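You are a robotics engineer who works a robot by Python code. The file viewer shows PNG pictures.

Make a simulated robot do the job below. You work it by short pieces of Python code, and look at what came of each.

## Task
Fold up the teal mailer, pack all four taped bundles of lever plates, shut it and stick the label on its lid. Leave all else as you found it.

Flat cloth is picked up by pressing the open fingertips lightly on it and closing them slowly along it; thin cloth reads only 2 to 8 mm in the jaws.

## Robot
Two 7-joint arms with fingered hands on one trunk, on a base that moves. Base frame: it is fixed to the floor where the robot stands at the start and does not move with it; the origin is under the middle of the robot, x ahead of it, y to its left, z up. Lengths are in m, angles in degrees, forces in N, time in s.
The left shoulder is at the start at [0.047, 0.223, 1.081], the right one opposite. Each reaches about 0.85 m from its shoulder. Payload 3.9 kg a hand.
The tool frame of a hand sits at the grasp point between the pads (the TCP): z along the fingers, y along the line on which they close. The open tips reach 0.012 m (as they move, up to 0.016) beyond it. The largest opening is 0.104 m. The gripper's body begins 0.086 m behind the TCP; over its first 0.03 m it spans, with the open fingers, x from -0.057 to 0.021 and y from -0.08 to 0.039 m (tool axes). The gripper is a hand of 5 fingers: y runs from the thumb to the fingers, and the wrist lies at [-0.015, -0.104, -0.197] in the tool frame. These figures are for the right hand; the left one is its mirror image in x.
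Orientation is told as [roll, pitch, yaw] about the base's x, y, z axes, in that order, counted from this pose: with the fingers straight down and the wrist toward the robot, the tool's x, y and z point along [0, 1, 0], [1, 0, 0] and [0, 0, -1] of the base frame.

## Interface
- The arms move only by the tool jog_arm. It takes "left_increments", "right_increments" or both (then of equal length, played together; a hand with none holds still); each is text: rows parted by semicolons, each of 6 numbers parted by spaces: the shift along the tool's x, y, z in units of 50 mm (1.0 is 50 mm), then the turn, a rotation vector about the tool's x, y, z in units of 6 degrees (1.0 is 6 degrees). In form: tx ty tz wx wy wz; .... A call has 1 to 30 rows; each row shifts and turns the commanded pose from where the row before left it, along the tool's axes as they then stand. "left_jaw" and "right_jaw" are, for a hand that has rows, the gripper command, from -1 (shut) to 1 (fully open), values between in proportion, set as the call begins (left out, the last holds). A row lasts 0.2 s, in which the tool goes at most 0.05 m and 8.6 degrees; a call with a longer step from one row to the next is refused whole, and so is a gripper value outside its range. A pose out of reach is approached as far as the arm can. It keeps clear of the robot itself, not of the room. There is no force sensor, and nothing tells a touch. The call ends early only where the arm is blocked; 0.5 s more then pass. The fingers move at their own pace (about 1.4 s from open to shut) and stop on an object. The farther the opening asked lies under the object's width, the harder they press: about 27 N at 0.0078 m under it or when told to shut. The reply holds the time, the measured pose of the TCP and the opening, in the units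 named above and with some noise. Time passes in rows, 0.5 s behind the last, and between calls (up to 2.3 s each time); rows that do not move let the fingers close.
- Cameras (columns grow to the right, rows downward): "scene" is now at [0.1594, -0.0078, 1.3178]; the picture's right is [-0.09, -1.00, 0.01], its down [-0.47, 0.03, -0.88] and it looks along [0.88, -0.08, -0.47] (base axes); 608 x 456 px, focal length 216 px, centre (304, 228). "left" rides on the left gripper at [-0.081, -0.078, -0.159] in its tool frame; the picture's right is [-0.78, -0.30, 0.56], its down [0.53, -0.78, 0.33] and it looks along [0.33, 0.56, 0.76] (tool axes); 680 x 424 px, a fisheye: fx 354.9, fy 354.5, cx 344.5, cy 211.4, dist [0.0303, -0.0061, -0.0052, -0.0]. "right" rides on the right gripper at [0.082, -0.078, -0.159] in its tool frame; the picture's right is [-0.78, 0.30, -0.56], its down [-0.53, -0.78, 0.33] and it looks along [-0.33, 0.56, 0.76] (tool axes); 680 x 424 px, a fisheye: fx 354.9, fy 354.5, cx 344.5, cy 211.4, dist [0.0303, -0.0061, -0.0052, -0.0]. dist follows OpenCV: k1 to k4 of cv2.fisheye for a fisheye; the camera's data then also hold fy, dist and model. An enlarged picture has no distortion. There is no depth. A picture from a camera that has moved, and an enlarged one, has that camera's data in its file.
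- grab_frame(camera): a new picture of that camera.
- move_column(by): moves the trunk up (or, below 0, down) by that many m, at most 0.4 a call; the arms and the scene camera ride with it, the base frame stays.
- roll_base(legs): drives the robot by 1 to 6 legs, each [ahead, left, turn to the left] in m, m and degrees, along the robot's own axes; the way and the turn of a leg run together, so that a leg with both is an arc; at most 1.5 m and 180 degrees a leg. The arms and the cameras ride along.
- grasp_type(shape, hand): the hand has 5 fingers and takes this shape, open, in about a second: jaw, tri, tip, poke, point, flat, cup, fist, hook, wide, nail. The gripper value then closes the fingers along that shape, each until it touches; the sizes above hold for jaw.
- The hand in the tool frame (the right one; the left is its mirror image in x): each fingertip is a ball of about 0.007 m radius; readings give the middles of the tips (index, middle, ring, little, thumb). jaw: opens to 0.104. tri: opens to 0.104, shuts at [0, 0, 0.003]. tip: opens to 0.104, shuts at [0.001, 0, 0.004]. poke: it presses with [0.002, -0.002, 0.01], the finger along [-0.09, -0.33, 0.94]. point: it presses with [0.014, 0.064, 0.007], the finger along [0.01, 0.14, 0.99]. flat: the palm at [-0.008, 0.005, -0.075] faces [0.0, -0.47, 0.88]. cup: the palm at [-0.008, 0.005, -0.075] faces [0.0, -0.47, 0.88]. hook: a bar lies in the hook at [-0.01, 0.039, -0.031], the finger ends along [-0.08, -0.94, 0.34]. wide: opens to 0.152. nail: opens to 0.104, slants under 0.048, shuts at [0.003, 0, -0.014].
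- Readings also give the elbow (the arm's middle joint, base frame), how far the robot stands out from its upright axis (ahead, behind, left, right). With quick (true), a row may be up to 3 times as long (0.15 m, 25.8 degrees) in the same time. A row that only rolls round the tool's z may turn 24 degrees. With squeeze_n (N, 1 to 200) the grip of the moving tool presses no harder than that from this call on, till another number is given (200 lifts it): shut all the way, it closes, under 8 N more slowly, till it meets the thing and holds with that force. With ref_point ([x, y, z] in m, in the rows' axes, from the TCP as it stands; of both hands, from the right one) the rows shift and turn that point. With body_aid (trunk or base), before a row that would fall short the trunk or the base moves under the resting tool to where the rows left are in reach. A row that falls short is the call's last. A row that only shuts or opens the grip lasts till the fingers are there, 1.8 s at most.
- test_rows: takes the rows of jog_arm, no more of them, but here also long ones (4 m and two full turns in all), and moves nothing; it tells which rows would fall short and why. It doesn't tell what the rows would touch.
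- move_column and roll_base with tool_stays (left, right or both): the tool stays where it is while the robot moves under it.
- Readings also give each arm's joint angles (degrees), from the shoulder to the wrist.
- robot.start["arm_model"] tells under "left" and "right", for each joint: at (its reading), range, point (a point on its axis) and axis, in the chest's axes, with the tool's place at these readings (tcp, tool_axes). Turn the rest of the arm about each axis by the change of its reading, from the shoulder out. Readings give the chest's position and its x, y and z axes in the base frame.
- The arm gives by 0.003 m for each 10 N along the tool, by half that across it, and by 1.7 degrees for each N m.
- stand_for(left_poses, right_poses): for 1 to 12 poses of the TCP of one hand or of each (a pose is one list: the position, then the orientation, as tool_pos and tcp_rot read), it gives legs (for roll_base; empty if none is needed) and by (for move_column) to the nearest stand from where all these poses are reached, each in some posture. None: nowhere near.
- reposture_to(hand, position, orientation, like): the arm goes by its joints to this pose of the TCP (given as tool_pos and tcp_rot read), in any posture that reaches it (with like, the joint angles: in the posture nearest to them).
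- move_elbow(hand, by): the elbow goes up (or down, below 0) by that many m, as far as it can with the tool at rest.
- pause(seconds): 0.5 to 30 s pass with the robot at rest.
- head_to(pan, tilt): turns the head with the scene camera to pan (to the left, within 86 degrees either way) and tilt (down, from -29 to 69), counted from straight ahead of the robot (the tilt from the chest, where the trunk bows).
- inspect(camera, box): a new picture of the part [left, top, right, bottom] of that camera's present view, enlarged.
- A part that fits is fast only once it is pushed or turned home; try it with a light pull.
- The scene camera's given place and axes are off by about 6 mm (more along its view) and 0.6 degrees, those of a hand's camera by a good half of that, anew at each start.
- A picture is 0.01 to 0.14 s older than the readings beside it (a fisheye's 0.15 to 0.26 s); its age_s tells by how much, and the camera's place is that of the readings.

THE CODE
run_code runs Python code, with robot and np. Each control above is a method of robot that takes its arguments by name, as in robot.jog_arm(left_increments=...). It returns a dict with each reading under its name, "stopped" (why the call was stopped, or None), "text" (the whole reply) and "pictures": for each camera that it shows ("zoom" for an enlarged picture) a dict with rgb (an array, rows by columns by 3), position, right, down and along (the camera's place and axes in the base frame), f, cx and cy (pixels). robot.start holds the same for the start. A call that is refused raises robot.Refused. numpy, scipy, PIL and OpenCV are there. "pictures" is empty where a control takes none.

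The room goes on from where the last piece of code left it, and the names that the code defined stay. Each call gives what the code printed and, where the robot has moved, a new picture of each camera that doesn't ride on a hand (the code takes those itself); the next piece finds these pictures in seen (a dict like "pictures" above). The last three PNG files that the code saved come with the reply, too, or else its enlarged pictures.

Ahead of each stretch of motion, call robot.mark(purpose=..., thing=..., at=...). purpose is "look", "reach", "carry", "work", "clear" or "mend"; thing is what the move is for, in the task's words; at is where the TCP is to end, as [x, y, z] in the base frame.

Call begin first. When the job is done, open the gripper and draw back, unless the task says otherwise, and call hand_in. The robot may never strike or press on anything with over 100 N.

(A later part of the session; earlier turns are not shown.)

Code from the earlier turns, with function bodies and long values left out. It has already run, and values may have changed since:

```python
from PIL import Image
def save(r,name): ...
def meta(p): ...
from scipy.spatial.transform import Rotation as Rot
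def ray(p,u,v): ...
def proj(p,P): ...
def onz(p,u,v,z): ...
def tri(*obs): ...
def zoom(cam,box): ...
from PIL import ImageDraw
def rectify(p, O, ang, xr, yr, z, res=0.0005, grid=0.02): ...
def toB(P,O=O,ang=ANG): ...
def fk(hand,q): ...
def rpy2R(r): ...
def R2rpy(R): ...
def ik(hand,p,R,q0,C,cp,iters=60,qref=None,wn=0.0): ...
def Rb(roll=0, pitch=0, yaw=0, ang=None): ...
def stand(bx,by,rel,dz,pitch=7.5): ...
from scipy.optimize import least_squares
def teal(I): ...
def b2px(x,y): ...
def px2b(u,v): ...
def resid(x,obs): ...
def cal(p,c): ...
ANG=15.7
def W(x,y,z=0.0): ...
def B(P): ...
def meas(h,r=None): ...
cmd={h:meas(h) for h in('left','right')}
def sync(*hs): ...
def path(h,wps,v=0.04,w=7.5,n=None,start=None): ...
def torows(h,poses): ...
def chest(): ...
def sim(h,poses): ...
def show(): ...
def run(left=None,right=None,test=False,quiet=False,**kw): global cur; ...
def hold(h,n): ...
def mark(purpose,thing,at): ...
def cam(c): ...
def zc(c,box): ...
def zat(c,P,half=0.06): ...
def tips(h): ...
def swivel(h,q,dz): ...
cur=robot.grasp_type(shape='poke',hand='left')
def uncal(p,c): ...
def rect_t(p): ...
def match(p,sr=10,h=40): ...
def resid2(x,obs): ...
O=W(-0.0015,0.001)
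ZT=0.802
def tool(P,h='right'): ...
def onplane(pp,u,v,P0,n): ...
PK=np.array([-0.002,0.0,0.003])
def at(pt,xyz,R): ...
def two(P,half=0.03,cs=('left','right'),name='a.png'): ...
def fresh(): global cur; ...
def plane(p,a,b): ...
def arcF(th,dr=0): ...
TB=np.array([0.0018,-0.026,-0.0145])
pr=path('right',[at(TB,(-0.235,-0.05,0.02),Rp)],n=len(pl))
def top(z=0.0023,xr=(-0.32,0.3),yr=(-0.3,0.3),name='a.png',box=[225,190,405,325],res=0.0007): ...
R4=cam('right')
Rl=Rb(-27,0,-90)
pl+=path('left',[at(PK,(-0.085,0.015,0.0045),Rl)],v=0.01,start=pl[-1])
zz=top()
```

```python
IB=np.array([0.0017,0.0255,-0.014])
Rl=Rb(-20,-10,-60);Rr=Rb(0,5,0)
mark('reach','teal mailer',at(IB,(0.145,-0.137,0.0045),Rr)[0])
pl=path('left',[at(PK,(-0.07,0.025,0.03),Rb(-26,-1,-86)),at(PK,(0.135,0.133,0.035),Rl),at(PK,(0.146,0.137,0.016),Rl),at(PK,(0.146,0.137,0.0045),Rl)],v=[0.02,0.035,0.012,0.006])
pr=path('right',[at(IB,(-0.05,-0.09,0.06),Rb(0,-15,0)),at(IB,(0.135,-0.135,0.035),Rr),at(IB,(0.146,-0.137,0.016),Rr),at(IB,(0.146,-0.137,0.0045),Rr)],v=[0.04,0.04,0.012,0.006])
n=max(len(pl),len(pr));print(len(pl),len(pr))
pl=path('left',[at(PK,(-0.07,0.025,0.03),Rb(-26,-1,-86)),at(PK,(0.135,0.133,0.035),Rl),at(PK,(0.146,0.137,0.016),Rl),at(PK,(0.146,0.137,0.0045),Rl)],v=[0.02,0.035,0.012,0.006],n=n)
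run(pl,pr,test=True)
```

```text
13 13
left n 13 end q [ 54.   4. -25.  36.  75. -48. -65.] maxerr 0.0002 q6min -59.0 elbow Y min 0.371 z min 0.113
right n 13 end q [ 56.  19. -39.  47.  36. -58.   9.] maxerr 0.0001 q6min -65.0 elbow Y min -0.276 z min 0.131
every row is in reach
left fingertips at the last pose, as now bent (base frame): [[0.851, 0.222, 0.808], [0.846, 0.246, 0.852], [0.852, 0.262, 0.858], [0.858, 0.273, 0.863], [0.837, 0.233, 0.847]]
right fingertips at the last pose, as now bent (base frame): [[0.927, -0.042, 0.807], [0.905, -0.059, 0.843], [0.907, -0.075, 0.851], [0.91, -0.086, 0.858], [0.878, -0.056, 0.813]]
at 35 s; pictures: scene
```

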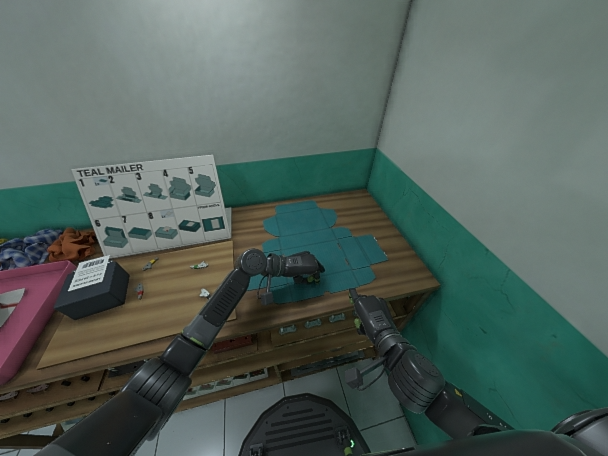

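```python
pr=path('right',[at(IB,(-0.05,-0.065,0.06),Rb(0,-12,0)),at(IB,(0.135,-0.132,0.035),Rr),at(IB,(0.146,-0.137,0.016),Rr),at(IB,(0.146,-0.137,0.0045),Rr)],v=[0.04,0.04,0.012,0.006])
sim('right',pr)
run(pl,pr)
print(cur['left_fingertips'][0],B(tips('left')[0]),cur['right_fingertips'][0],B(tips('right')[0]))
a=zat('left',tips('left')[0],0.04);b=zat('right',tips('right')[0],0.04)
Image.fromarray(np.hstack([a['rgb'],b['rgb']])).save('a.png')
```

```text
right n 14 end q [ 55.  18. -36.  47.  34. -59.   7.] maxerr 0.0001 q6min -71.0 elbow Y min -0.257 z min 0.120
left B [0.1473 0.1383 0.0069] err mm [ 0.1 -0.8 -0.3] deg 0.1 w 0.0 q [52.2, 5.9, -29.1, 40.2, 76.2, -46.8, -61.6] elb [-0.22  0.38  0.19]
right B [ 0.1204 -0.1388 -0.0056] err mm [ 1.  -0.1  1.6] deg 0.3 w 0.0367 q [54.0, 18.0, -33.6, 49.4, 32.9, -60.6, 6.9] elb [-0.27 -0.18  0.21]
[-0.0013, 0.0004, 0.0037] [0.1471 0.136  0.0037] [0.0017, 0.0255, -0.014] [ 0.147  -0.1369  0.0061]
at 39 s; pictures: scene, a.png
```

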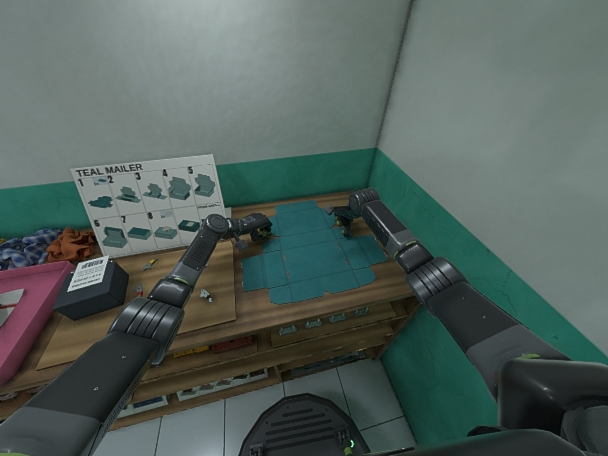

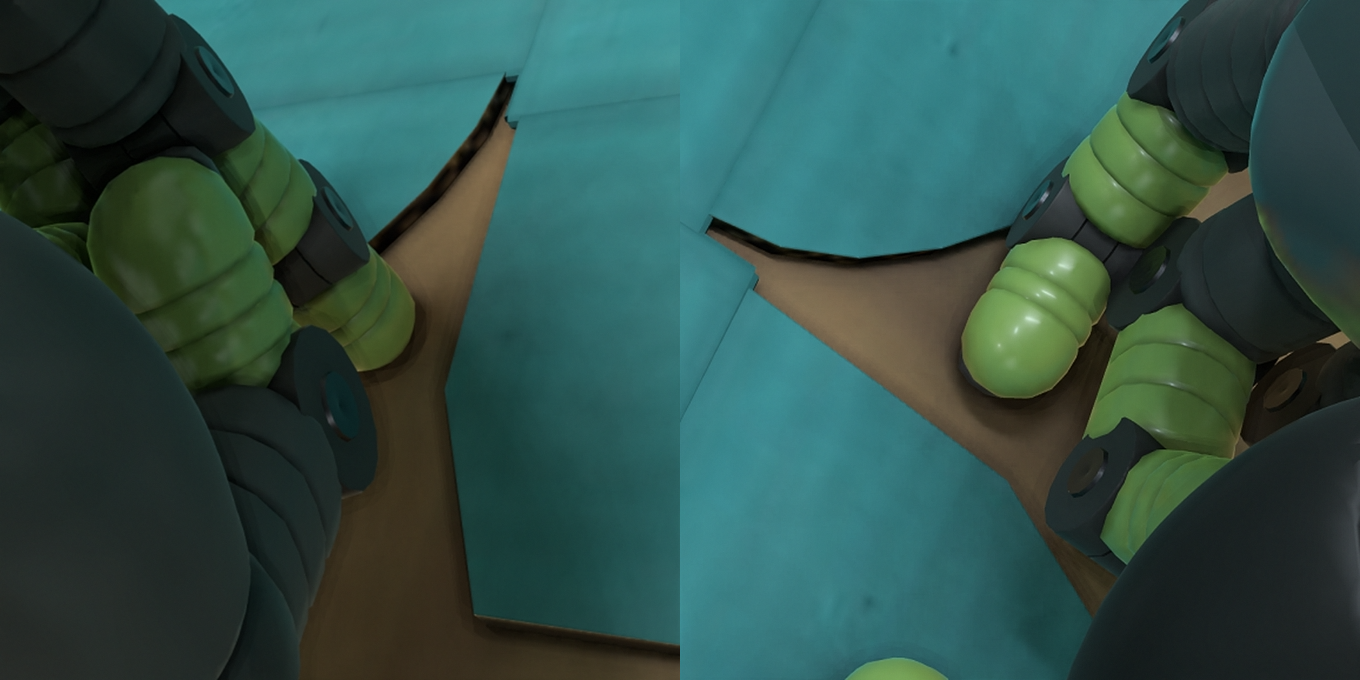

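```python
L5=cam('left');R5=cam('right')
a=rectify(L5,O,ANG,(-0.02,0.34),(-0.2,0.2),ZT+0.0023,res=0.0005,grid=0.01);b=rectify(R5,O,ANG,(-0.02,0.34),(-0.2,0.2),ZT+0.0023,res=0.0005,grid=0.01)
Image.fromarray(np.hstack([np.asarray(a),np.asarray(b)])).save('a.png')
zl=zat('right',tips('left')[0],0.03);zr=zat('left',tips('right')[0],0.03)
Image.fromarray(np.hstack([zl['rgb'],zr['rgb']])).save('b.png')
print(cur['chest position'],cur['robot x, y, heading'])
```

```text
[0.1894, 0.0631, 1.1885] [0.2053, 0.0643, 10.9]
at 39 s; pictures: a.png, b.png
```

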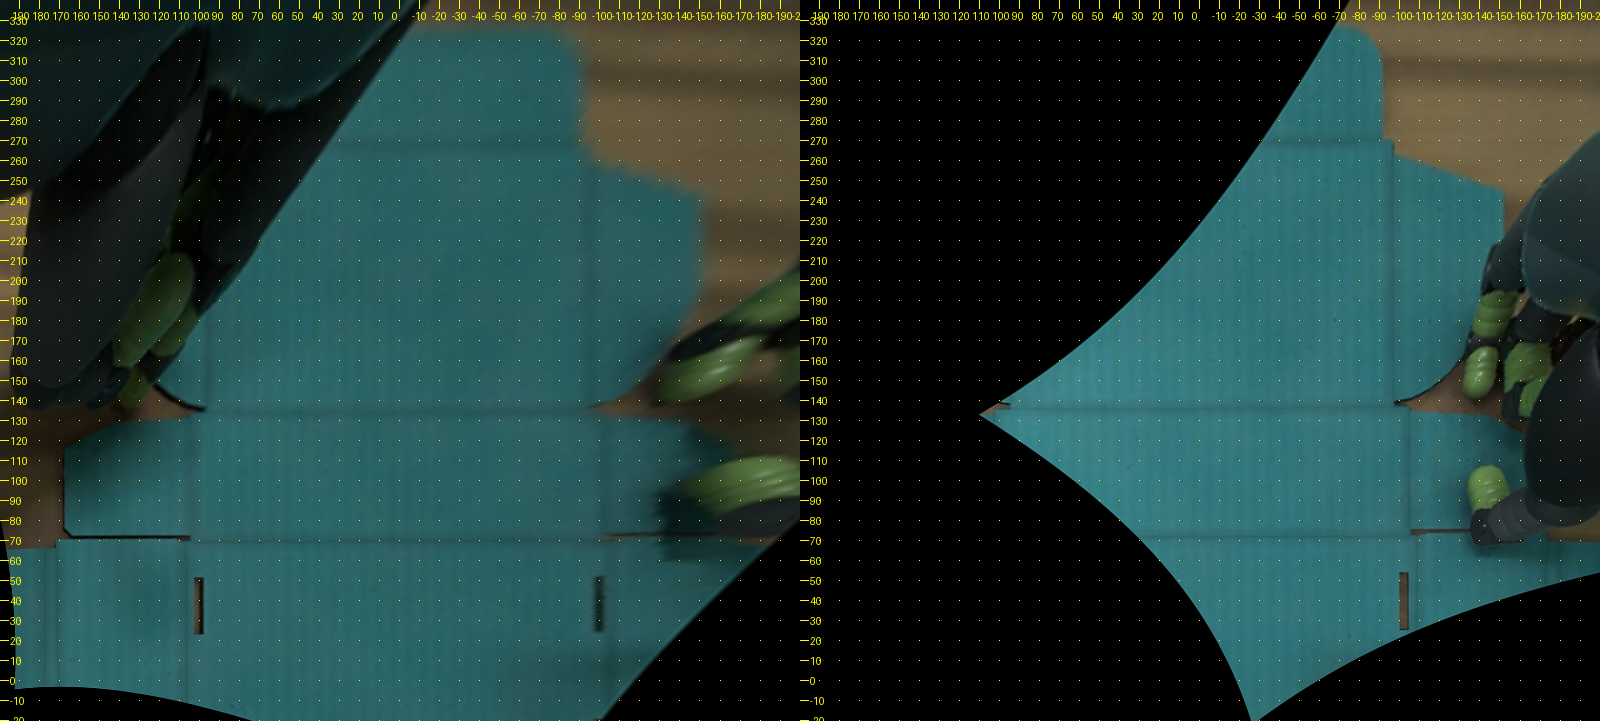

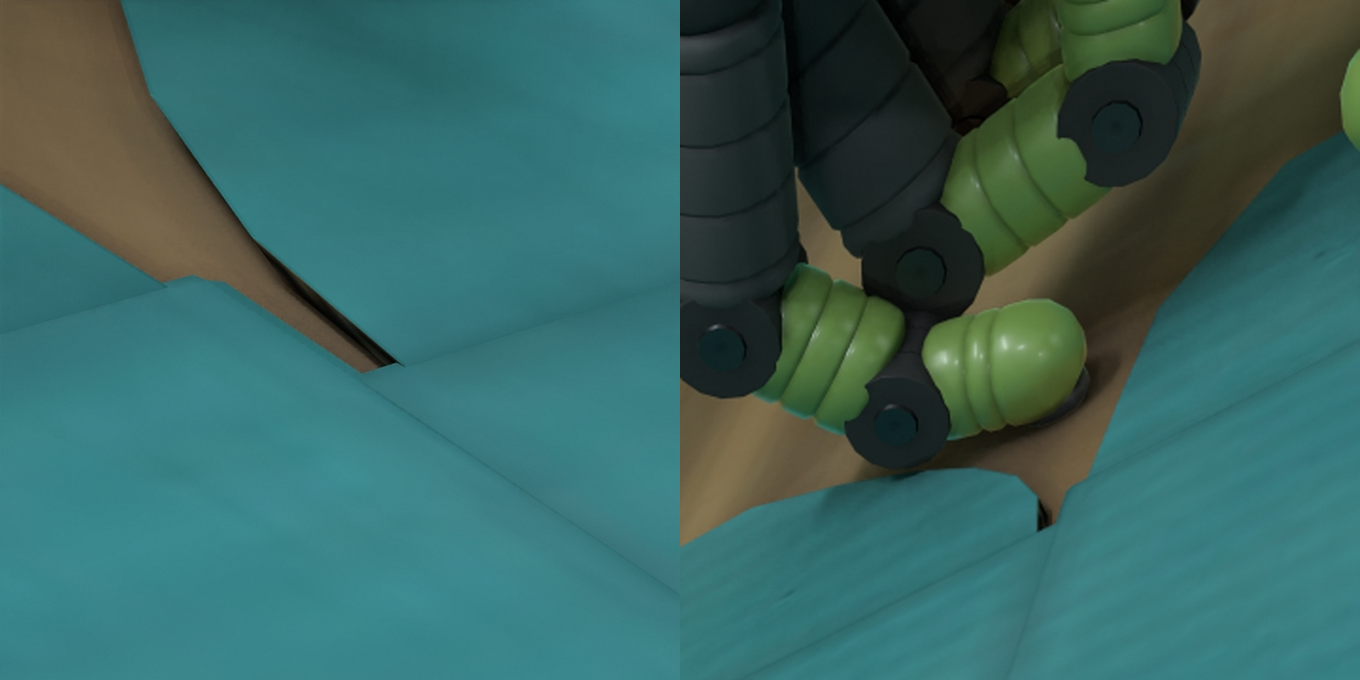

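```python
mark('work','teal mailer',at(IB,(0.055,-0.137,0.0045),Rr)[0])
pl=path('left',[at(PK,(0.055,0.137,0.005),Rl)],v=0.01)
pr=path('right',[at(IB,(0.055,-0.137,0.0045),Rr)],n=len(pl))
run(pl,pr)
print(cur['left_fingertips'][0],B(tips('left')[0]),cur['right_fingertips'][0],B(tips('right')[0]))
zz=top()
```

```text
left B [0.0556 0.1374 0.0091] err mm [-0.6 -1.7  1.4] deg 0.3 w 0.0 q [36.0, 16.2, -34.0, 75.2, 64.3, -46.0, -37.7] elb [-0.28  0.45  0.13]
right B [ 0.0245 -0.139  -0.0051] err mm [-3.9 -0.3  2.1] deg 0.3 w 0.0375 q [37.8, 30.5, -32.5, 81.9, 32.4, -69.7, 18.6] elb [-0.35 -0.23  0.16]
[-0.0025, 0.0012, 0.003] [0.0546 0.1341 0.0069] [0.0017, 0.0256, -0.0136] [ 0.0512 -0.1372  0.0062]
at 42 s; pictures: scene, a.png
```

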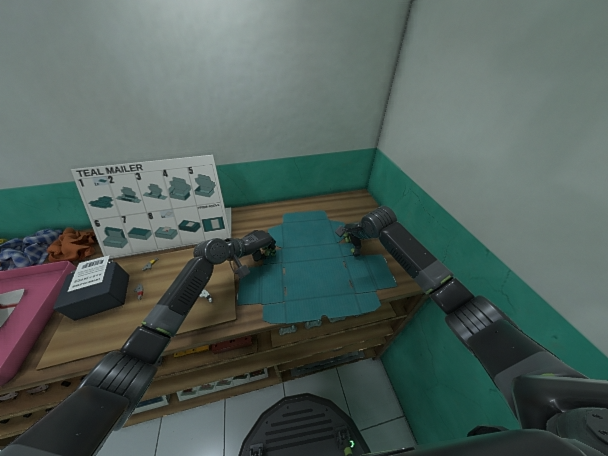

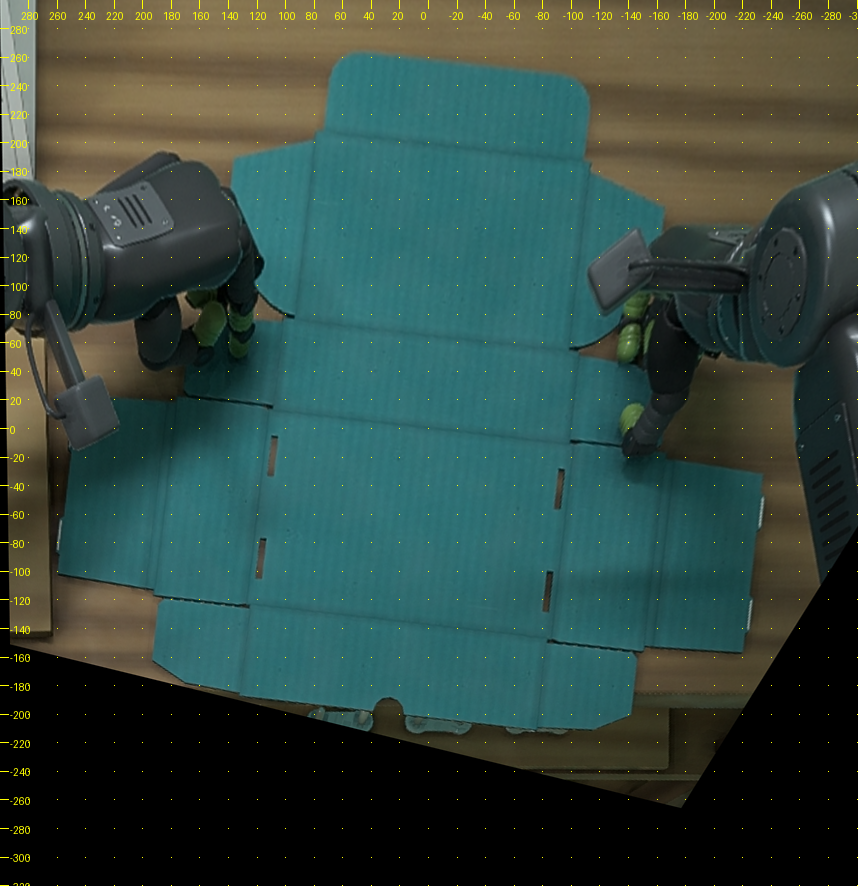

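```python
BX=dict(c=np.array([-0.069,0.017]),a=-6.5)
def bx(x,y,z=0.0):
    c,s=np.cos(np.radians(BX['a'])),np.sin(np.radians(BX['a']));return (BX['c'][0]+c*x-s*y,BX['c'][1]+s*x+c*y,z)
def WB(x,y,z=0.0): return W(*bx(x,y,z))
def RB(roll=0,pitch=0,yaw=0): return Rb(roll,pitch,yaw,ang=ANG+BX['a'])
def atb(pt,xyz,R): return (WB(*xyz)-R@np.array(pt),R)
def tob(P):
    b=B(P);c,s=np.cos(np.radians(BX['a'])),np.sin(np.radians(BX['a']));d=b[:2]-BX['c'];return np.array([c*d[0]+s*d[1],-s*d[0]+c*d[1],b[2]])
def rectb(p,z=0.0023,xr=(-0.16,0.16),yr=(-0.26,0.26),res=0.0005,grid=0.01):
    return rectify(p,WB(0,0),ANG+BX['a'],xr,yr,ZT+z,res=res,grid=grid)
def vs(ims,name='a.png'):
    ims=[np.asarray(i) for i in ims];Wd=max(i.shape[1] for i in ims)
    Image.fromarray(np.vstack([np.pad(i,((0,0),(0,Wd-i.shape[1]),(0,0))) for i in ims])).save(name)
def hs(ims,name='a.png'):
    ims=[np.asarray(i) for i in ims];H=max(i.shape[0] for i in ims)
    Image.fromarray(np.hstack([np.pad(i,((0,H-i.shape[0]),(0,0),(0,0))) for i in ims])).save(name)
zz=zc('scene',[230,240,405,345])
vs([rectb(zz,grid=0.02),rectb(cam('right'),grid=0.02,xr=(-0.1,0.1))])
```

```text
at 42 s; pictures: a.png
```

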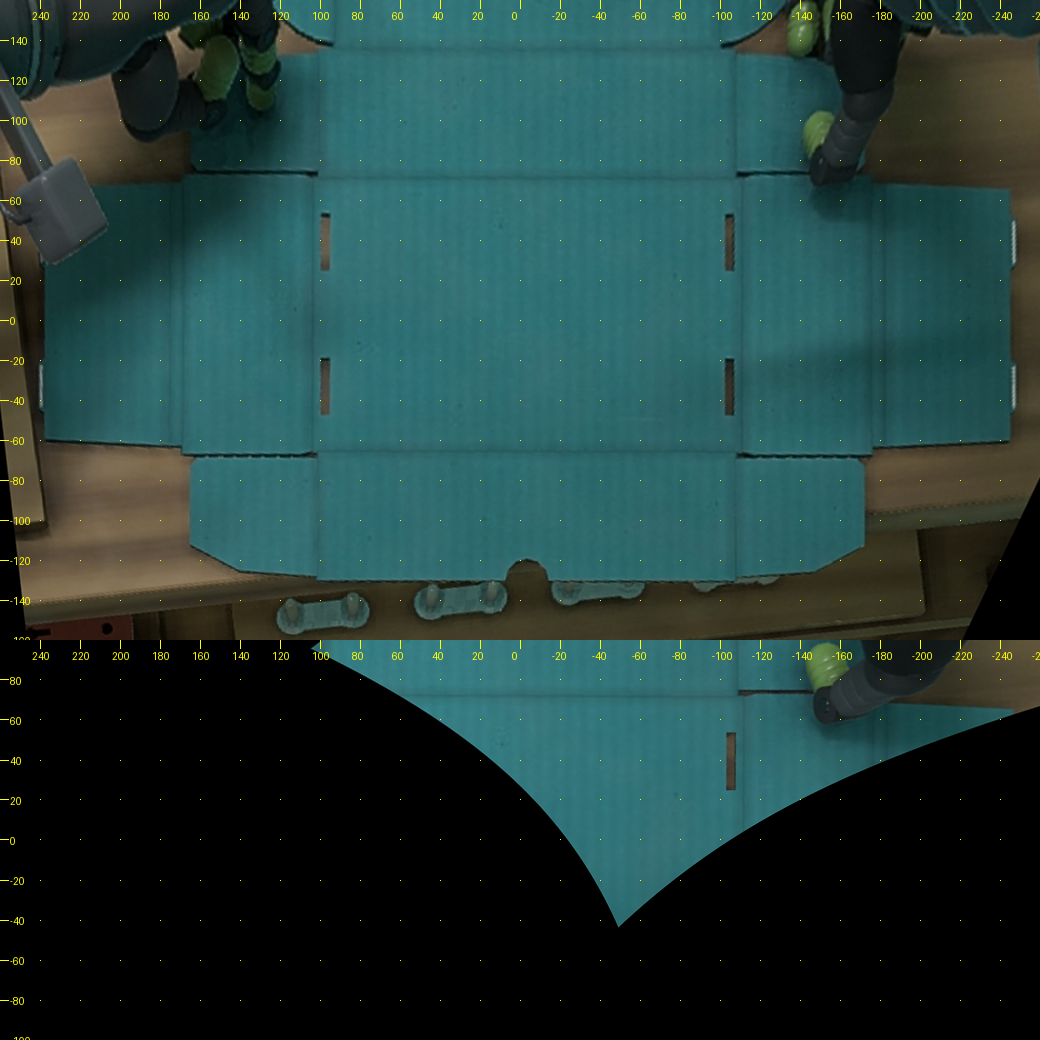

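```python
def shift(dx,dy,da=0):
    BX['c']=np.array(bx(dx,dy)[:2]);BX['a']+=da
shift(0.001,-0.002)
Rl=RB(-20,-5,-60);Rp=RB(0,-35,0)
mark('reach','teal mailer front wall',atb(TB,(-0.122,-0.083,-0.012),Rp)[0])
wl=[atb(PK,(0.1,0.12,0.03),cmd['left'][1]),atb(PK,(0.005,0.025,0.025),Rl),atb(PK,(0.0,0.02,0.0045),Rl)]
wr=[atb(TB,(0.075,-0.14,0.035),RB(0,0,4)),atb(TB,(-0.135,-0.083,0.035),Rp),atb(TB,(-0.152,-0.083,0.0),Rp),atb(TB,(-0.143,-0.083,-0.013),Rp),atb(TB,(-0.122,-0.083,-0.012),Rp)]
pr=path('right',wr,v=[0.02,0.035,0.018,0.01,0.008]);pl=path('left',wl,v=[0.015,0.025,0.007])
run(pl,pr,test=True)
```

```text
left n 16 end q [ 30.  11. -42.  89.  52. -51. -23.] maxerr 0.0002 q6min -53.0 elbow Y min 0.414 z min 0.107
right n 16 end q [-21.  29. -26. 124. -49. -41.  68.] maxerr 0.0001 q6min -70.0 elbow Y min -0.263 z min 0.111
every row is in reach
left fingertips at the last pose, as now bent (base frame): [[0.678, 0.064, 0.808], [0.676, 0.091, 0.851], [0.685, 0.106, 0.856], [0.693, 0.116, 0.86], [0.666, 0.079, 0.848]]
right fingertips at the last pose, as now bent (base frame): [[0.615, -0.048, 0.821], [0.574, -0.066, 0.831], [0.569, -0.083, 0.836], [0.566, -0.095, 0.841], [0.572, -0.055, 0.792]]
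at 42 s; pictures: scene
```

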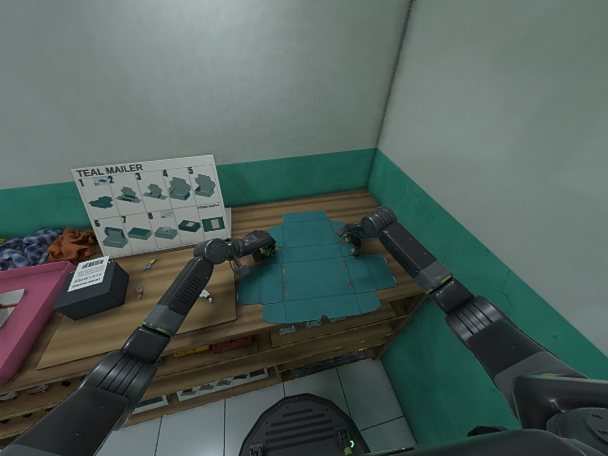

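```python
run(pl,pr)
print(tob(tips('left')[0]),tob(tips('right')[4]),tob(tips('right')[0]))
zs=two(tips('right')[4],0.05)
```

```text
left B [-0.0678  0.036   0.0092] err mm [-3.5 -0.6  2.1] deg 0.2 w 0.0 q [31.5, 12.7, -45.6, 89.6, 52.3, -48.7, -19.7] elb [-0.3   0.42  0.11]
right B [-0.1711 -0.0582 -0.0077] err mm [-1.5  0.7  1.3] deg 0.2 w 0.0364 q [-21.7, 28.5, -25.6, 125.0, -47.7, -41.1, 66.6] elb [-0.63 -0.2   0.11]
[-0.0024  0.0178  0.0071] [-0.123  -0.0824 -0.0093] [-0.0814 -0.0827  0.0184]
at 47 s; pictures: scene, a.png
```

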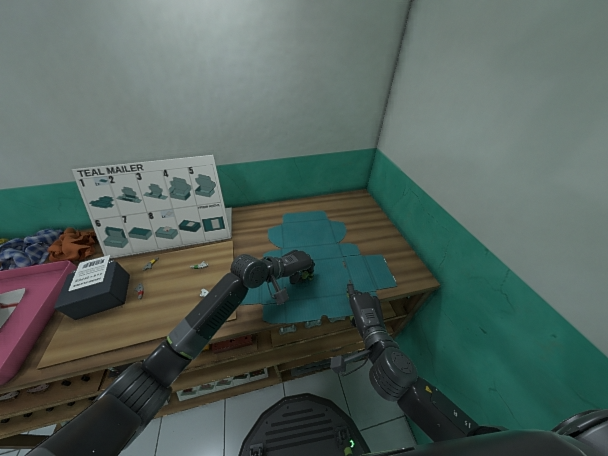

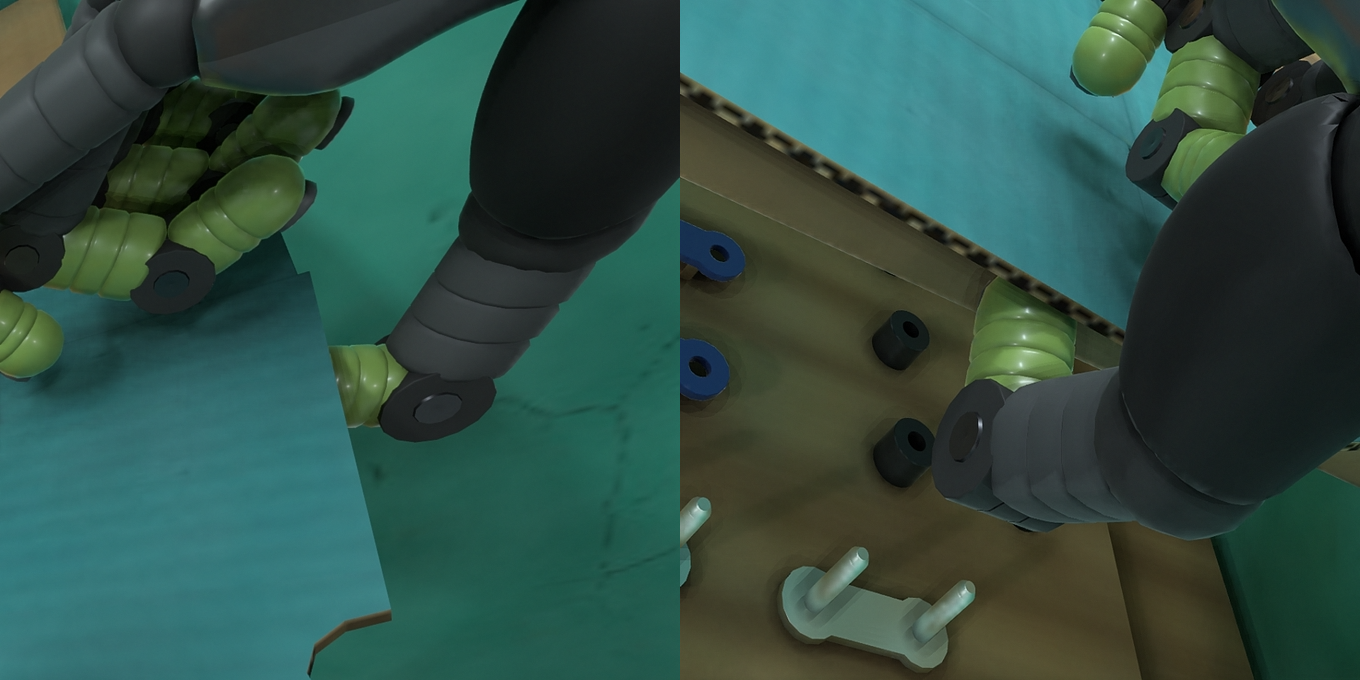

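```python
def arcFront(th,y,rho=0.05,off=0.009):
    t=np.radians(th);return (-0.0685-rho*np.cos(t)-off*np.sin(t),y,0.001+rho*np.sin(t)-off*np.cos(t))
ths=[4,12,22,33,44,55,66,77,88,98,107,114,118]
pr=[atb(TB,arcFront(t,-0.083+0.01*t/118),RB(0,-35+25*t/118,0)) for t in ths]
pl=[atb(PK,(0.0,0.02,0.0025),Rl)]
mark('work','teal mailer front wall',pr[-1][0])
run(pl,pr)
print(tob(tips('left')[0]),tob(tips('right')[4]),cur['right_fingertips'][4])
def view(box=[215,190,415,340],name='a.png'):
    z=zc('scene',box);L=cam('left');R=cam('right')
    vs([z['rgb']],name);vs([L['rgb'],R['rgb']],'b.png');return z,L,R
z,L,R=view()
```

```text
left B [-0.0662  0.0355  0.009 ] err mm [-1.9 -1.1  3.9] deg 0.4 w 0.0 q [31.5, 12.7, -45.5, 89.6, 52.3, -48.5, -19.9] elb [-0.3   0.43  0.11]
right B [-0.1024 -0.0581  0.0421] err mm [-1.  -1.5  2.5] deg 0.6 w 0.0354 q [11.6, 29.9, -27.9, 125.4, 3.6, -79.8, 40.0] elb [-0.47 -0.22  0.11]
[-0.0034  0.0201  0.0074] [-0.0534 -0.0745  0.0524] [0.0021, -0.0255, -0.0148]
at 50 s; pictures: scene, a.png, b.png
```

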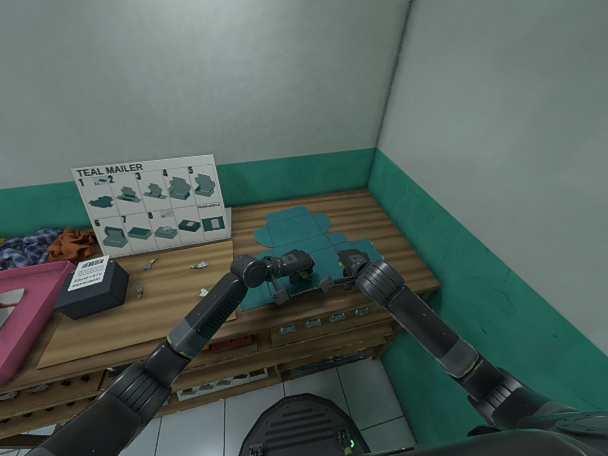

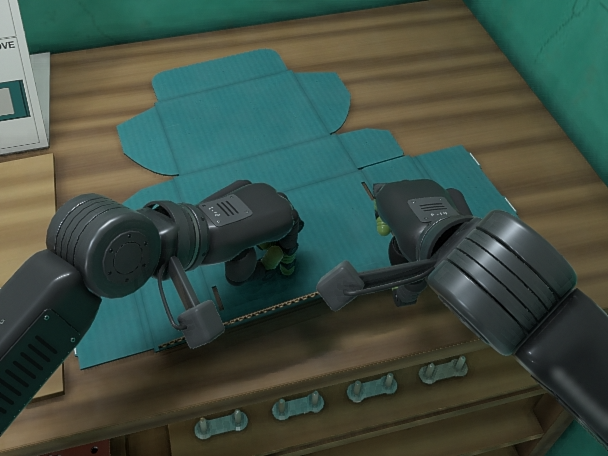

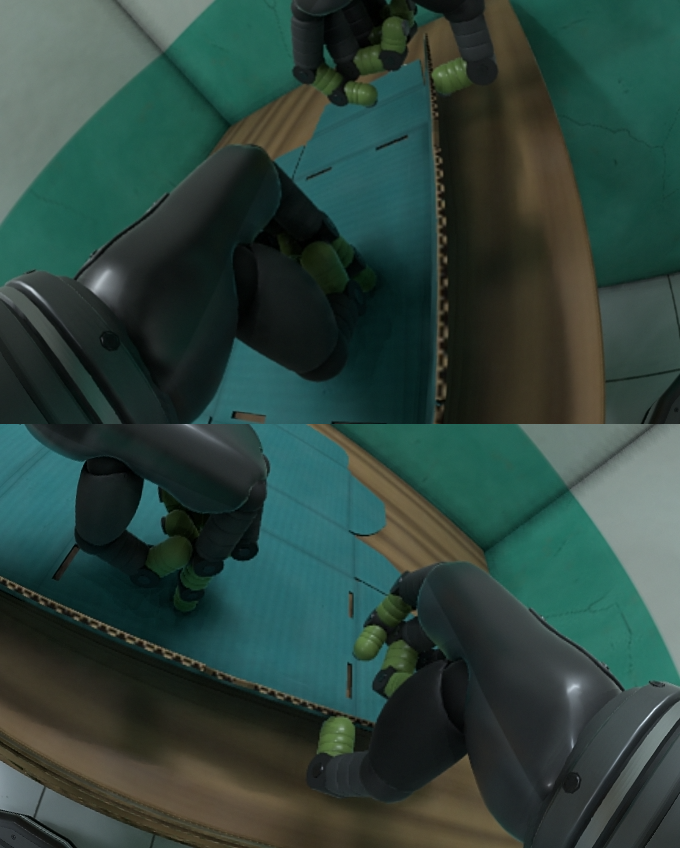

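```python
rectify(z,O,ANG,(-0.22,0.34),(-0.3,0.3),ZT+0.0023,res=0.0006).save('a.png')
zs=two(tips('right')[4],0.05,name='b.png')
```

```text
at 50 s; pictures: a.png, b.png
```

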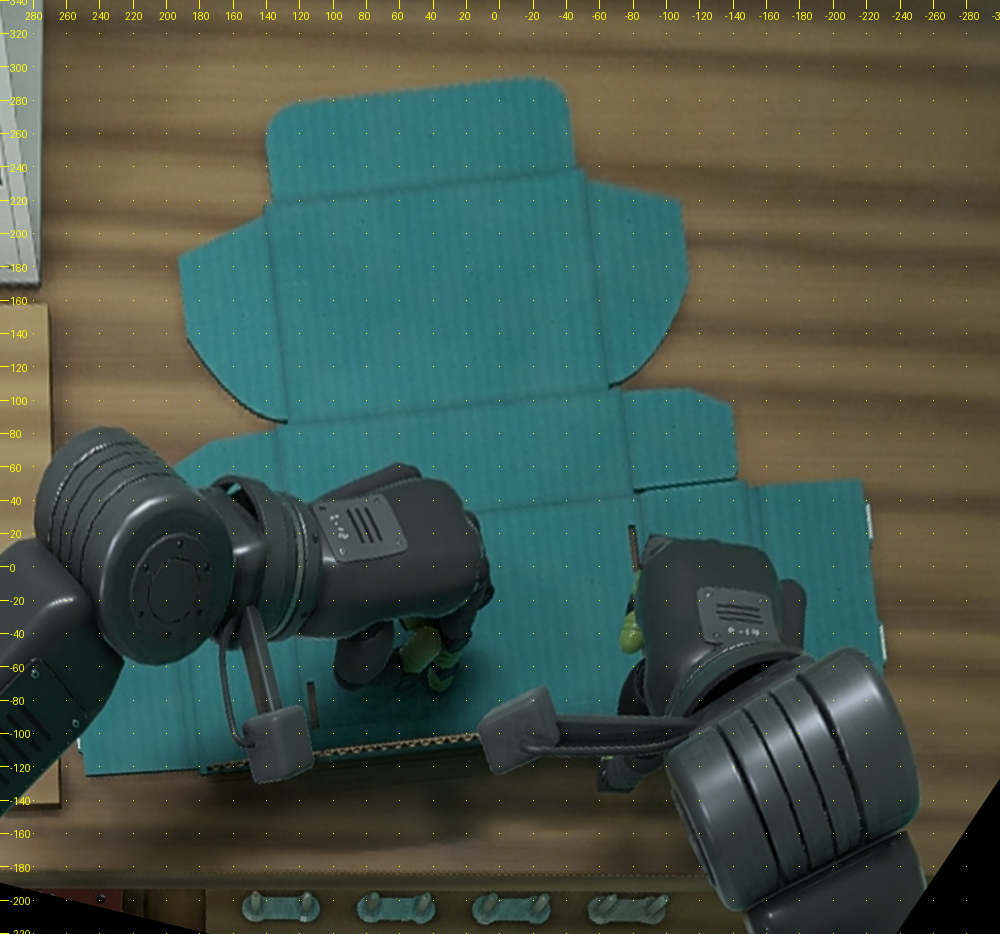

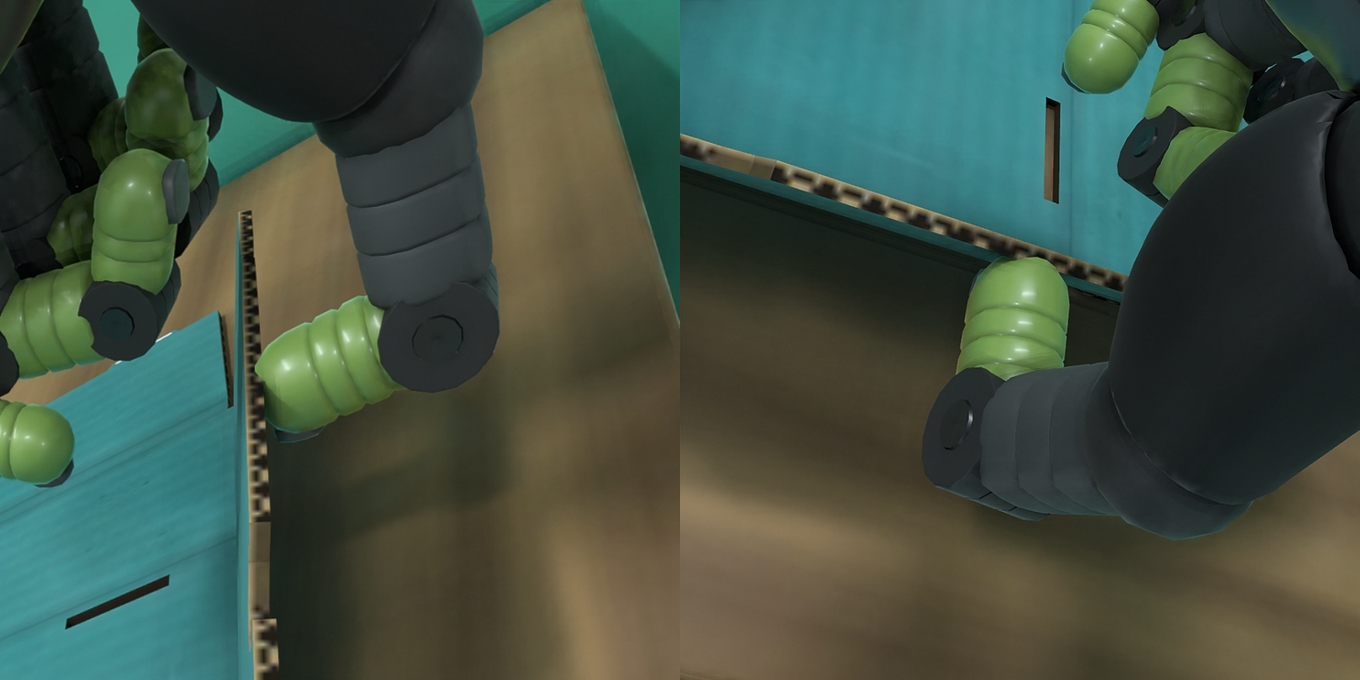

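```python
BX=dict(c=np.array([-0.0375,0.019]),a=5.6)
print(tob(tips('left')[0]),tob(tips('right')[4]))
Rl=RB(-27,0,-90);Rp=RB(0,-25,0)
mark('mend','teal mailer front wall',atb(TB,arcFront(30,-0.025),Rp)[0])
pr=path('right',[atb(TB,(-0.116,-0.066,0.034),RB(0,-16,-8)),atb(TB,arcFront(30,-0.028,0.05,0.012),Rp)],v=[0.01,0.012])
pl=hold('left',2)+path('left',[atb(PK,(-0.02,0.02,0.016),RB(-23,-2,-80)),atb(PK,(0.005,0.022,0.014),Rl),atb(PK,(0.005,0.022,-0.002),Rl)],v=[0.012,0.015,0.005])
run(pl,pr,test=True)
run(pl,pr)
print(tob(tips('left')[0]),cur['left_fingertips'][0],tob(tips('right')[4]))
z,L,R=view()
```

```text
[-0.0301  0.0193  0.0074] [-0.0988 -0.0628  0.0524]
left n 10 end q [ 39.  12. -45.  71.  86. -51. -63.] maxerr 0.0001 q6min -51.0 elbow Y min 0.416 z min 0.112
right n 10 end q [ -3.  32. -30. 125. -12. -51.  41.] maxerr 0.0000 q6min -76.0 elbow Y min -0.243 z min 0.100
every row is in reach
left fingertips at the last pose, as now bent (base frame): [[0.704, 0.082, 0.801], [0.706, 0.109, 0.843], [0.719, 0.12, 0.849], [0.729, 0.128, 0.854], [0.693, 0.101, 0.838]]
right fingertips at the last pose, as now bent (base frame): [[0.652, 0.006, 0.84], [0.618, -0.019, 0.858], [0.618, -0.036, 0.864], [0.619, -0.047, 0.87], [0.609, -0.01, 0.82]]
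left B [-0.035   0.0434  0.0095] err mm [-2.1  0.4  8.8] deg 0.4 w 0.0 q [38.1, 11.9, -43.8, 72.8, 84.5, -51.1, -61.3] elb [-0.27  0.42  0.13]
right B [-0.1256 -0.0172  0.0149] err mm [-3.3  2.1  1.4] deg 0.3 w 0.0359 q [-3.6, 31.7, -30.1, 126.1, -11.7, -50.8, 41.1] elb [-0.55 -0.22  0.1 ]
[0.0034 0.0215 0.0074] [-0.0015, 0.0012, 0.003] [-0.1206 -0.0246  0.0177]
at 53 s; pictures: scene, a.png, b.png
```

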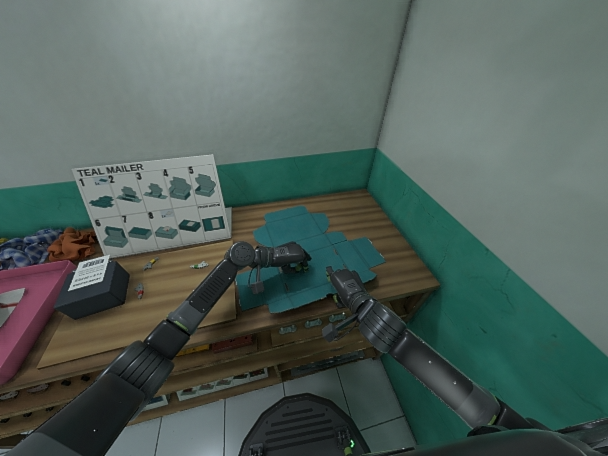

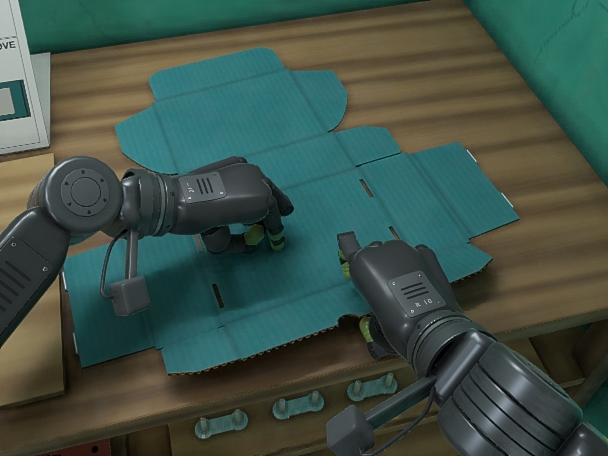

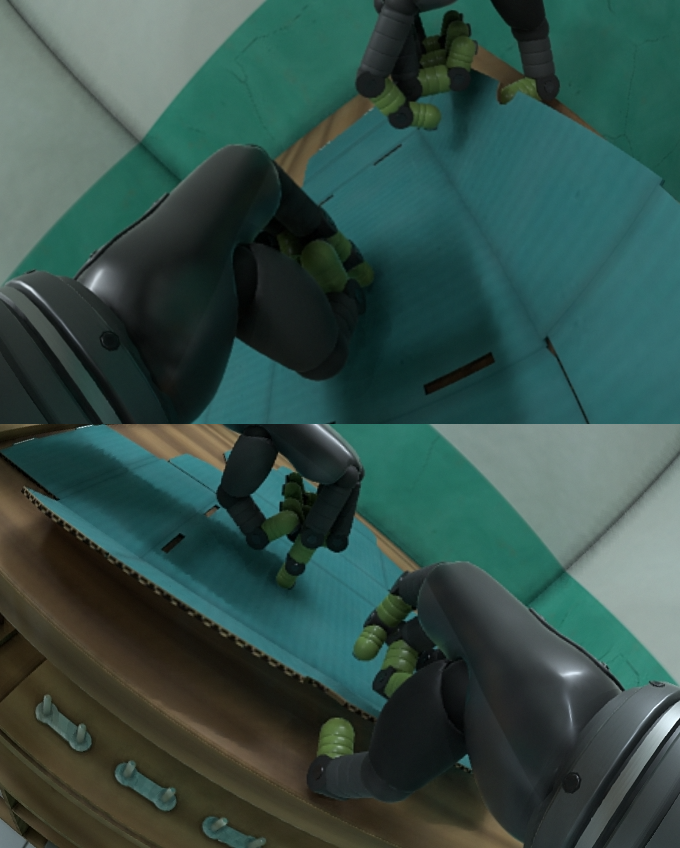

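```python
def Tm(R=np.eye(3),t=(0,0,0)):
    T=np.eye(4);T[:3,:3]=R;T[:3,3]=t;return T
def hinge(org,dirang,th):
    # child frame: x outward from hinge, z up (inner face); th folds it up
    return Tm(Rot.from_euler('z',dirang,degrees=True).as_matrix(),(org[0],org[1],0))@Tm(Rot.from_euler('y',-th,degrees=True).as_matrix())
ANGS=dict(f=35,b=0,lid=0,flap=0,wl=0,wr=0,efl=0,efr=0,ebl=0,ebr=0,sl=0,sl1=0,sl2=0,sr=0,sr1=0,sr2=0,tx=0,ty=0,z=0)
def rect(l,w,w2=None): w2=w2 or w;return [(0,-w),(l,-w2),(l,w2),(0,w)]
def panels(A=None,box=None):
    A=A or ANGS;box=box or BX
    P0=W(box['c'][0],box['c'][1],0.0022+A['z'])
    T0=Tm((Rot.from_euler('z',ANG+box['a'],degrees=True)*Rot.from_euler('y',A['ty'],degrees=True)*Rot.from_euler('x',A['tx'],degrees=True)).as_matrix(),P0)
    out={'base':(T0,[(-0.0685,-0.107),(0.0685,-0.107),(0.0685,0.107),(-0.0685,0.107)])}
    for i,(sx,sy) in enumerate([(1,1),(-1,1),(1,-1),(-1,-1)]):
        out['slot%d'%i]=(T0,[(sx*0.036+a,sy*0.1005+b) for a,b in[(-.014,-.002),(.014,-.002),(.014,.002),(-.014,.002)]])
    for k,da,sx in(('f',180,-1),('b',0,1)):
        T=T0@hinge((sx*0.0685,0),da,A[k]);out[k]=(T,rect(0.0645,0.1045))
        for s in(1,-1):
            nm='e'+k+('l' if s*sx>0 else 'r')
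            Te=T@hinge((0,s*0.1045),90*s,A[nm]);out[nm]=(Te,[(u,-s*r) for u,r in[(0,0.002),(0.061,0.002),(0.0635,0.005),(0.0635,0.046),(0.039,0.059),(0,0.062)]])
    T=out['b'][0]@hinge((0.0645,0),0,A['lid']);out['lid']=(T,rect(0.133,0.097))
    out['flap']=(T@hinge((0.133,0),0,A['flap']),[(0,-.091),(.045,-.091),(.056,-.085),(.0595,-.074),(.0595,.074),(.056,.085),(.045,.091),(0,.091)])
    for s,nm in((1,'wl'),(-1,'wr')):
        out[nm]=(T@hinge((0,s*0.097),90*s,A[nm]),[(u,-s*r) for u,r in[(0,0.002),(0.012,0.005),(0.024,0.014),(0.036,0.028),(0.055,0.06),(0.055,0.108),(0,0.126)]])
    for s,nm in((1,'sl'),(-1,'sr')):
        T=T0@hinge((0,s*0.107),90*s,A[nm]);out[nm]=(T,rect(0.0655,0.0695))
        T=T@hinge((0.0655,0),0,A[nm+'1']);out[nm+'1']=(T,rect(0.0065,0.066))
        T=T@hinge((0.0065,0),0,A[nm+'2']);out[nm+'2']=(T,rect(0.0625,0.066,0.063))
    return out
def ppt(pn,name,u,v,w=0): return (pn[name][0]@np.array([u,v,w,1]))[:3]
def overlay(p,A=None,box=None,only=None,scale=1):
    I=Image.fromarray(p['rgb']);
    if scale!=1:I=I.resize((int(I.width*scale),int(I.height*scale)),Image.BICUBIC)
    d=ImageDraw.Draw(I);pn=panels(A,box)
    for k,(T,poly) in pn.items():
        if only and not any(k.startswith(o) for o in only):continue
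        pts=np.array([ppt(pn,k,*q) for q in poly+[poly[0]]])
        pts=np.concatenate([np.linspace(a,b,10) for a,b in zip(pts[:-1],pts[1:])])
        ok=(pts-p['position'])@p['along']>0.02;uv=proj(p,pts)*scale
        for a,b,o1,o2 in zip(uv[:-1],uv[1:],ok[:-1],ok[1:]):
            if o1 and o2 and abs(a).max()<5000 and abs(b).max()<5000:d.line([*a,*b],fill=(255,60,60),width=1)
    return np.asarray(I)
def fit(obs,keys,pose=True,apply=True):
    # obs: (pic,u,v,panel,pu,pv)
    def unpack(x):
        A=dict(ANGS);A.update(zip(keys,x[3:]));return A,dict(c=BX['c']+x[:2]*0.001,a=BX['a']+x[2])
    def f(x):
        A,b=unpack(x);pn=panels(A,b);r=[]
        for p,u,v,k,a,bb in obs:
            o,d=ray(p,u,v);r+=list(np.cross(d,ppt(pn,k,a,bb)-o)*1000)
        return np.r_[r,x[:3]*(0.01 if pose else 100),(x[3:]-[ANGS[k] for k in keys])*0.002]
    s=least_squares(f,np.r_[0,0,0,[ANGS[k] for k in keys]]);A,b=unpack(s.x)
    print('shift mm/deg',s.x[:3].round(1),{k:round(A[k],1) for k in keys},'res',np.linalg.norm(s.fun[:3*len(obs)].reshape(-1,3),axis=1).round(1))
    if apply: ANGS.update(A);BX.update(b)
fit([(z,216.5,296,'base',-0.036,0.1005),(z,366,187.5,'base',0.036,-0.1005),(z,394,232,'base',-0.036,-0.1005),(z,237,359,'f',0.0645,-0.1045),(R,168,542-424,'base',-0.036,0.1005),(L,459,374,'base',-0.036,0.1005),(L,388,154,'base',0.036,-0.1005)][:4]+[(L,459,374,'base',-0.036,0.1005),(L,660,180,'f',0.0645,-0.1045)],['f'])
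vs([overlay(z,scale=1.5)]);vs([overlay(L),overlay(R)],'b.png')
```

```text
shift mm/deg [ 5.3 -1.1  1.6] {'f': np.float64(32.2)} res [0.7 2.5 4.3 2.6 2.8 1.1]
at 53 s; pictures: a.png, b.png
```

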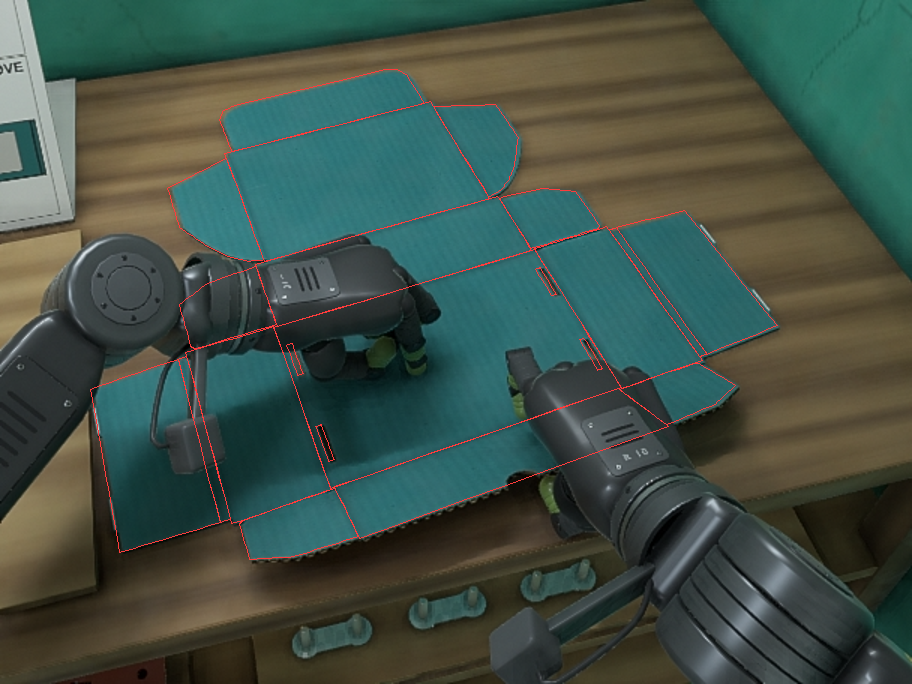

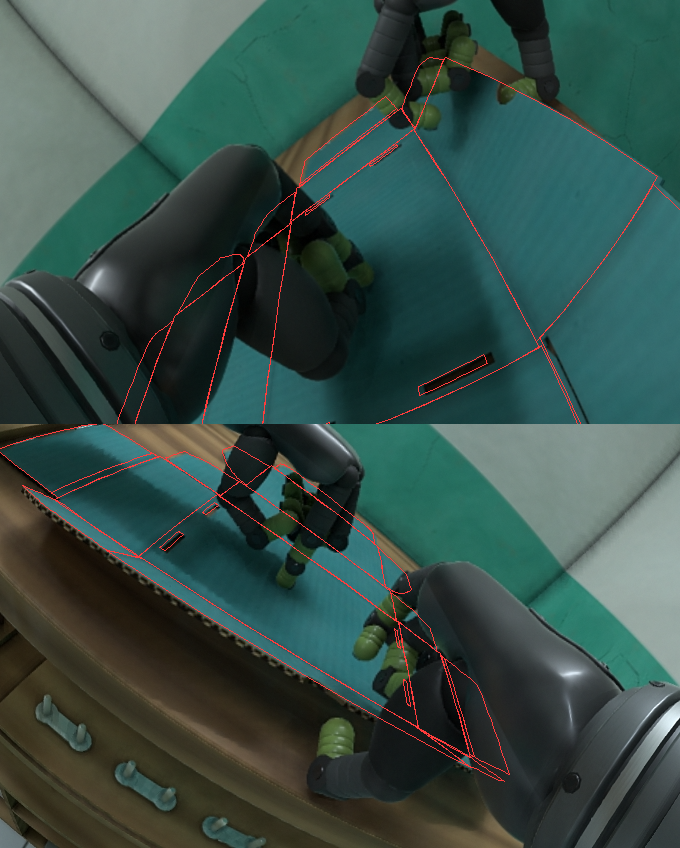

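```python
shift(-0.001,0.001)
Rl=RB(-27,0,-90)
mark('work','teal mailer front wall',atb(TB,arcFront(135,-0.028),RB(0,-5,0))[0])
pl=[atb(PK,p_,Rl) for p_ in[(0.002,0.021,0.01),(0.018,0.02,0.012),(0.027,0.02,0.006),(0.027,0.02,-0.002)]]
ths=[26,30,36,46,58,70,82,94,106,117,127,135,137]
pr=hold('right',3)+[atb(TB,arcFront(t,-0.028,0.051),RB(0,-25+20*(t-26)/110,0)) for t in ths]
run(pl,pr)
print(tob(tips('left')[0]),cur['left_fingertips'][0],tob(tips('right')[4]))
z,L,R=view();ANGS['f']=133
vs([overlay(z,scale=1.5)]);vs([overlay(L),overlay(R)],'b.png')
```

```text
left B [-0.0067  0.0419  0.0094] err mm [ 0.6 -1.8  8.7] deg 0.6 w 0.0 q [40.6, 9.6, -42.4, 66.5, 85.8, -51.0, -64.5] elb [-0.26  0.4   0.14]
right B [-0.043  -0.0123  0.0319] err mm [-3.3 -0.3  1.8] deg 0.4 w 0.0361 q [26.6, 26.4, -35.2, 109.3, 17.6, -75.1, 29.1] elb [-0.39 -0.21  0.12]
[0.0279 0.0171 0.0073] [-0.0015, 0.0012, 0.003] [-0.0402 -0.0278  0.046 ]
at 56 s; pictures: scene, a.png, b.png
```

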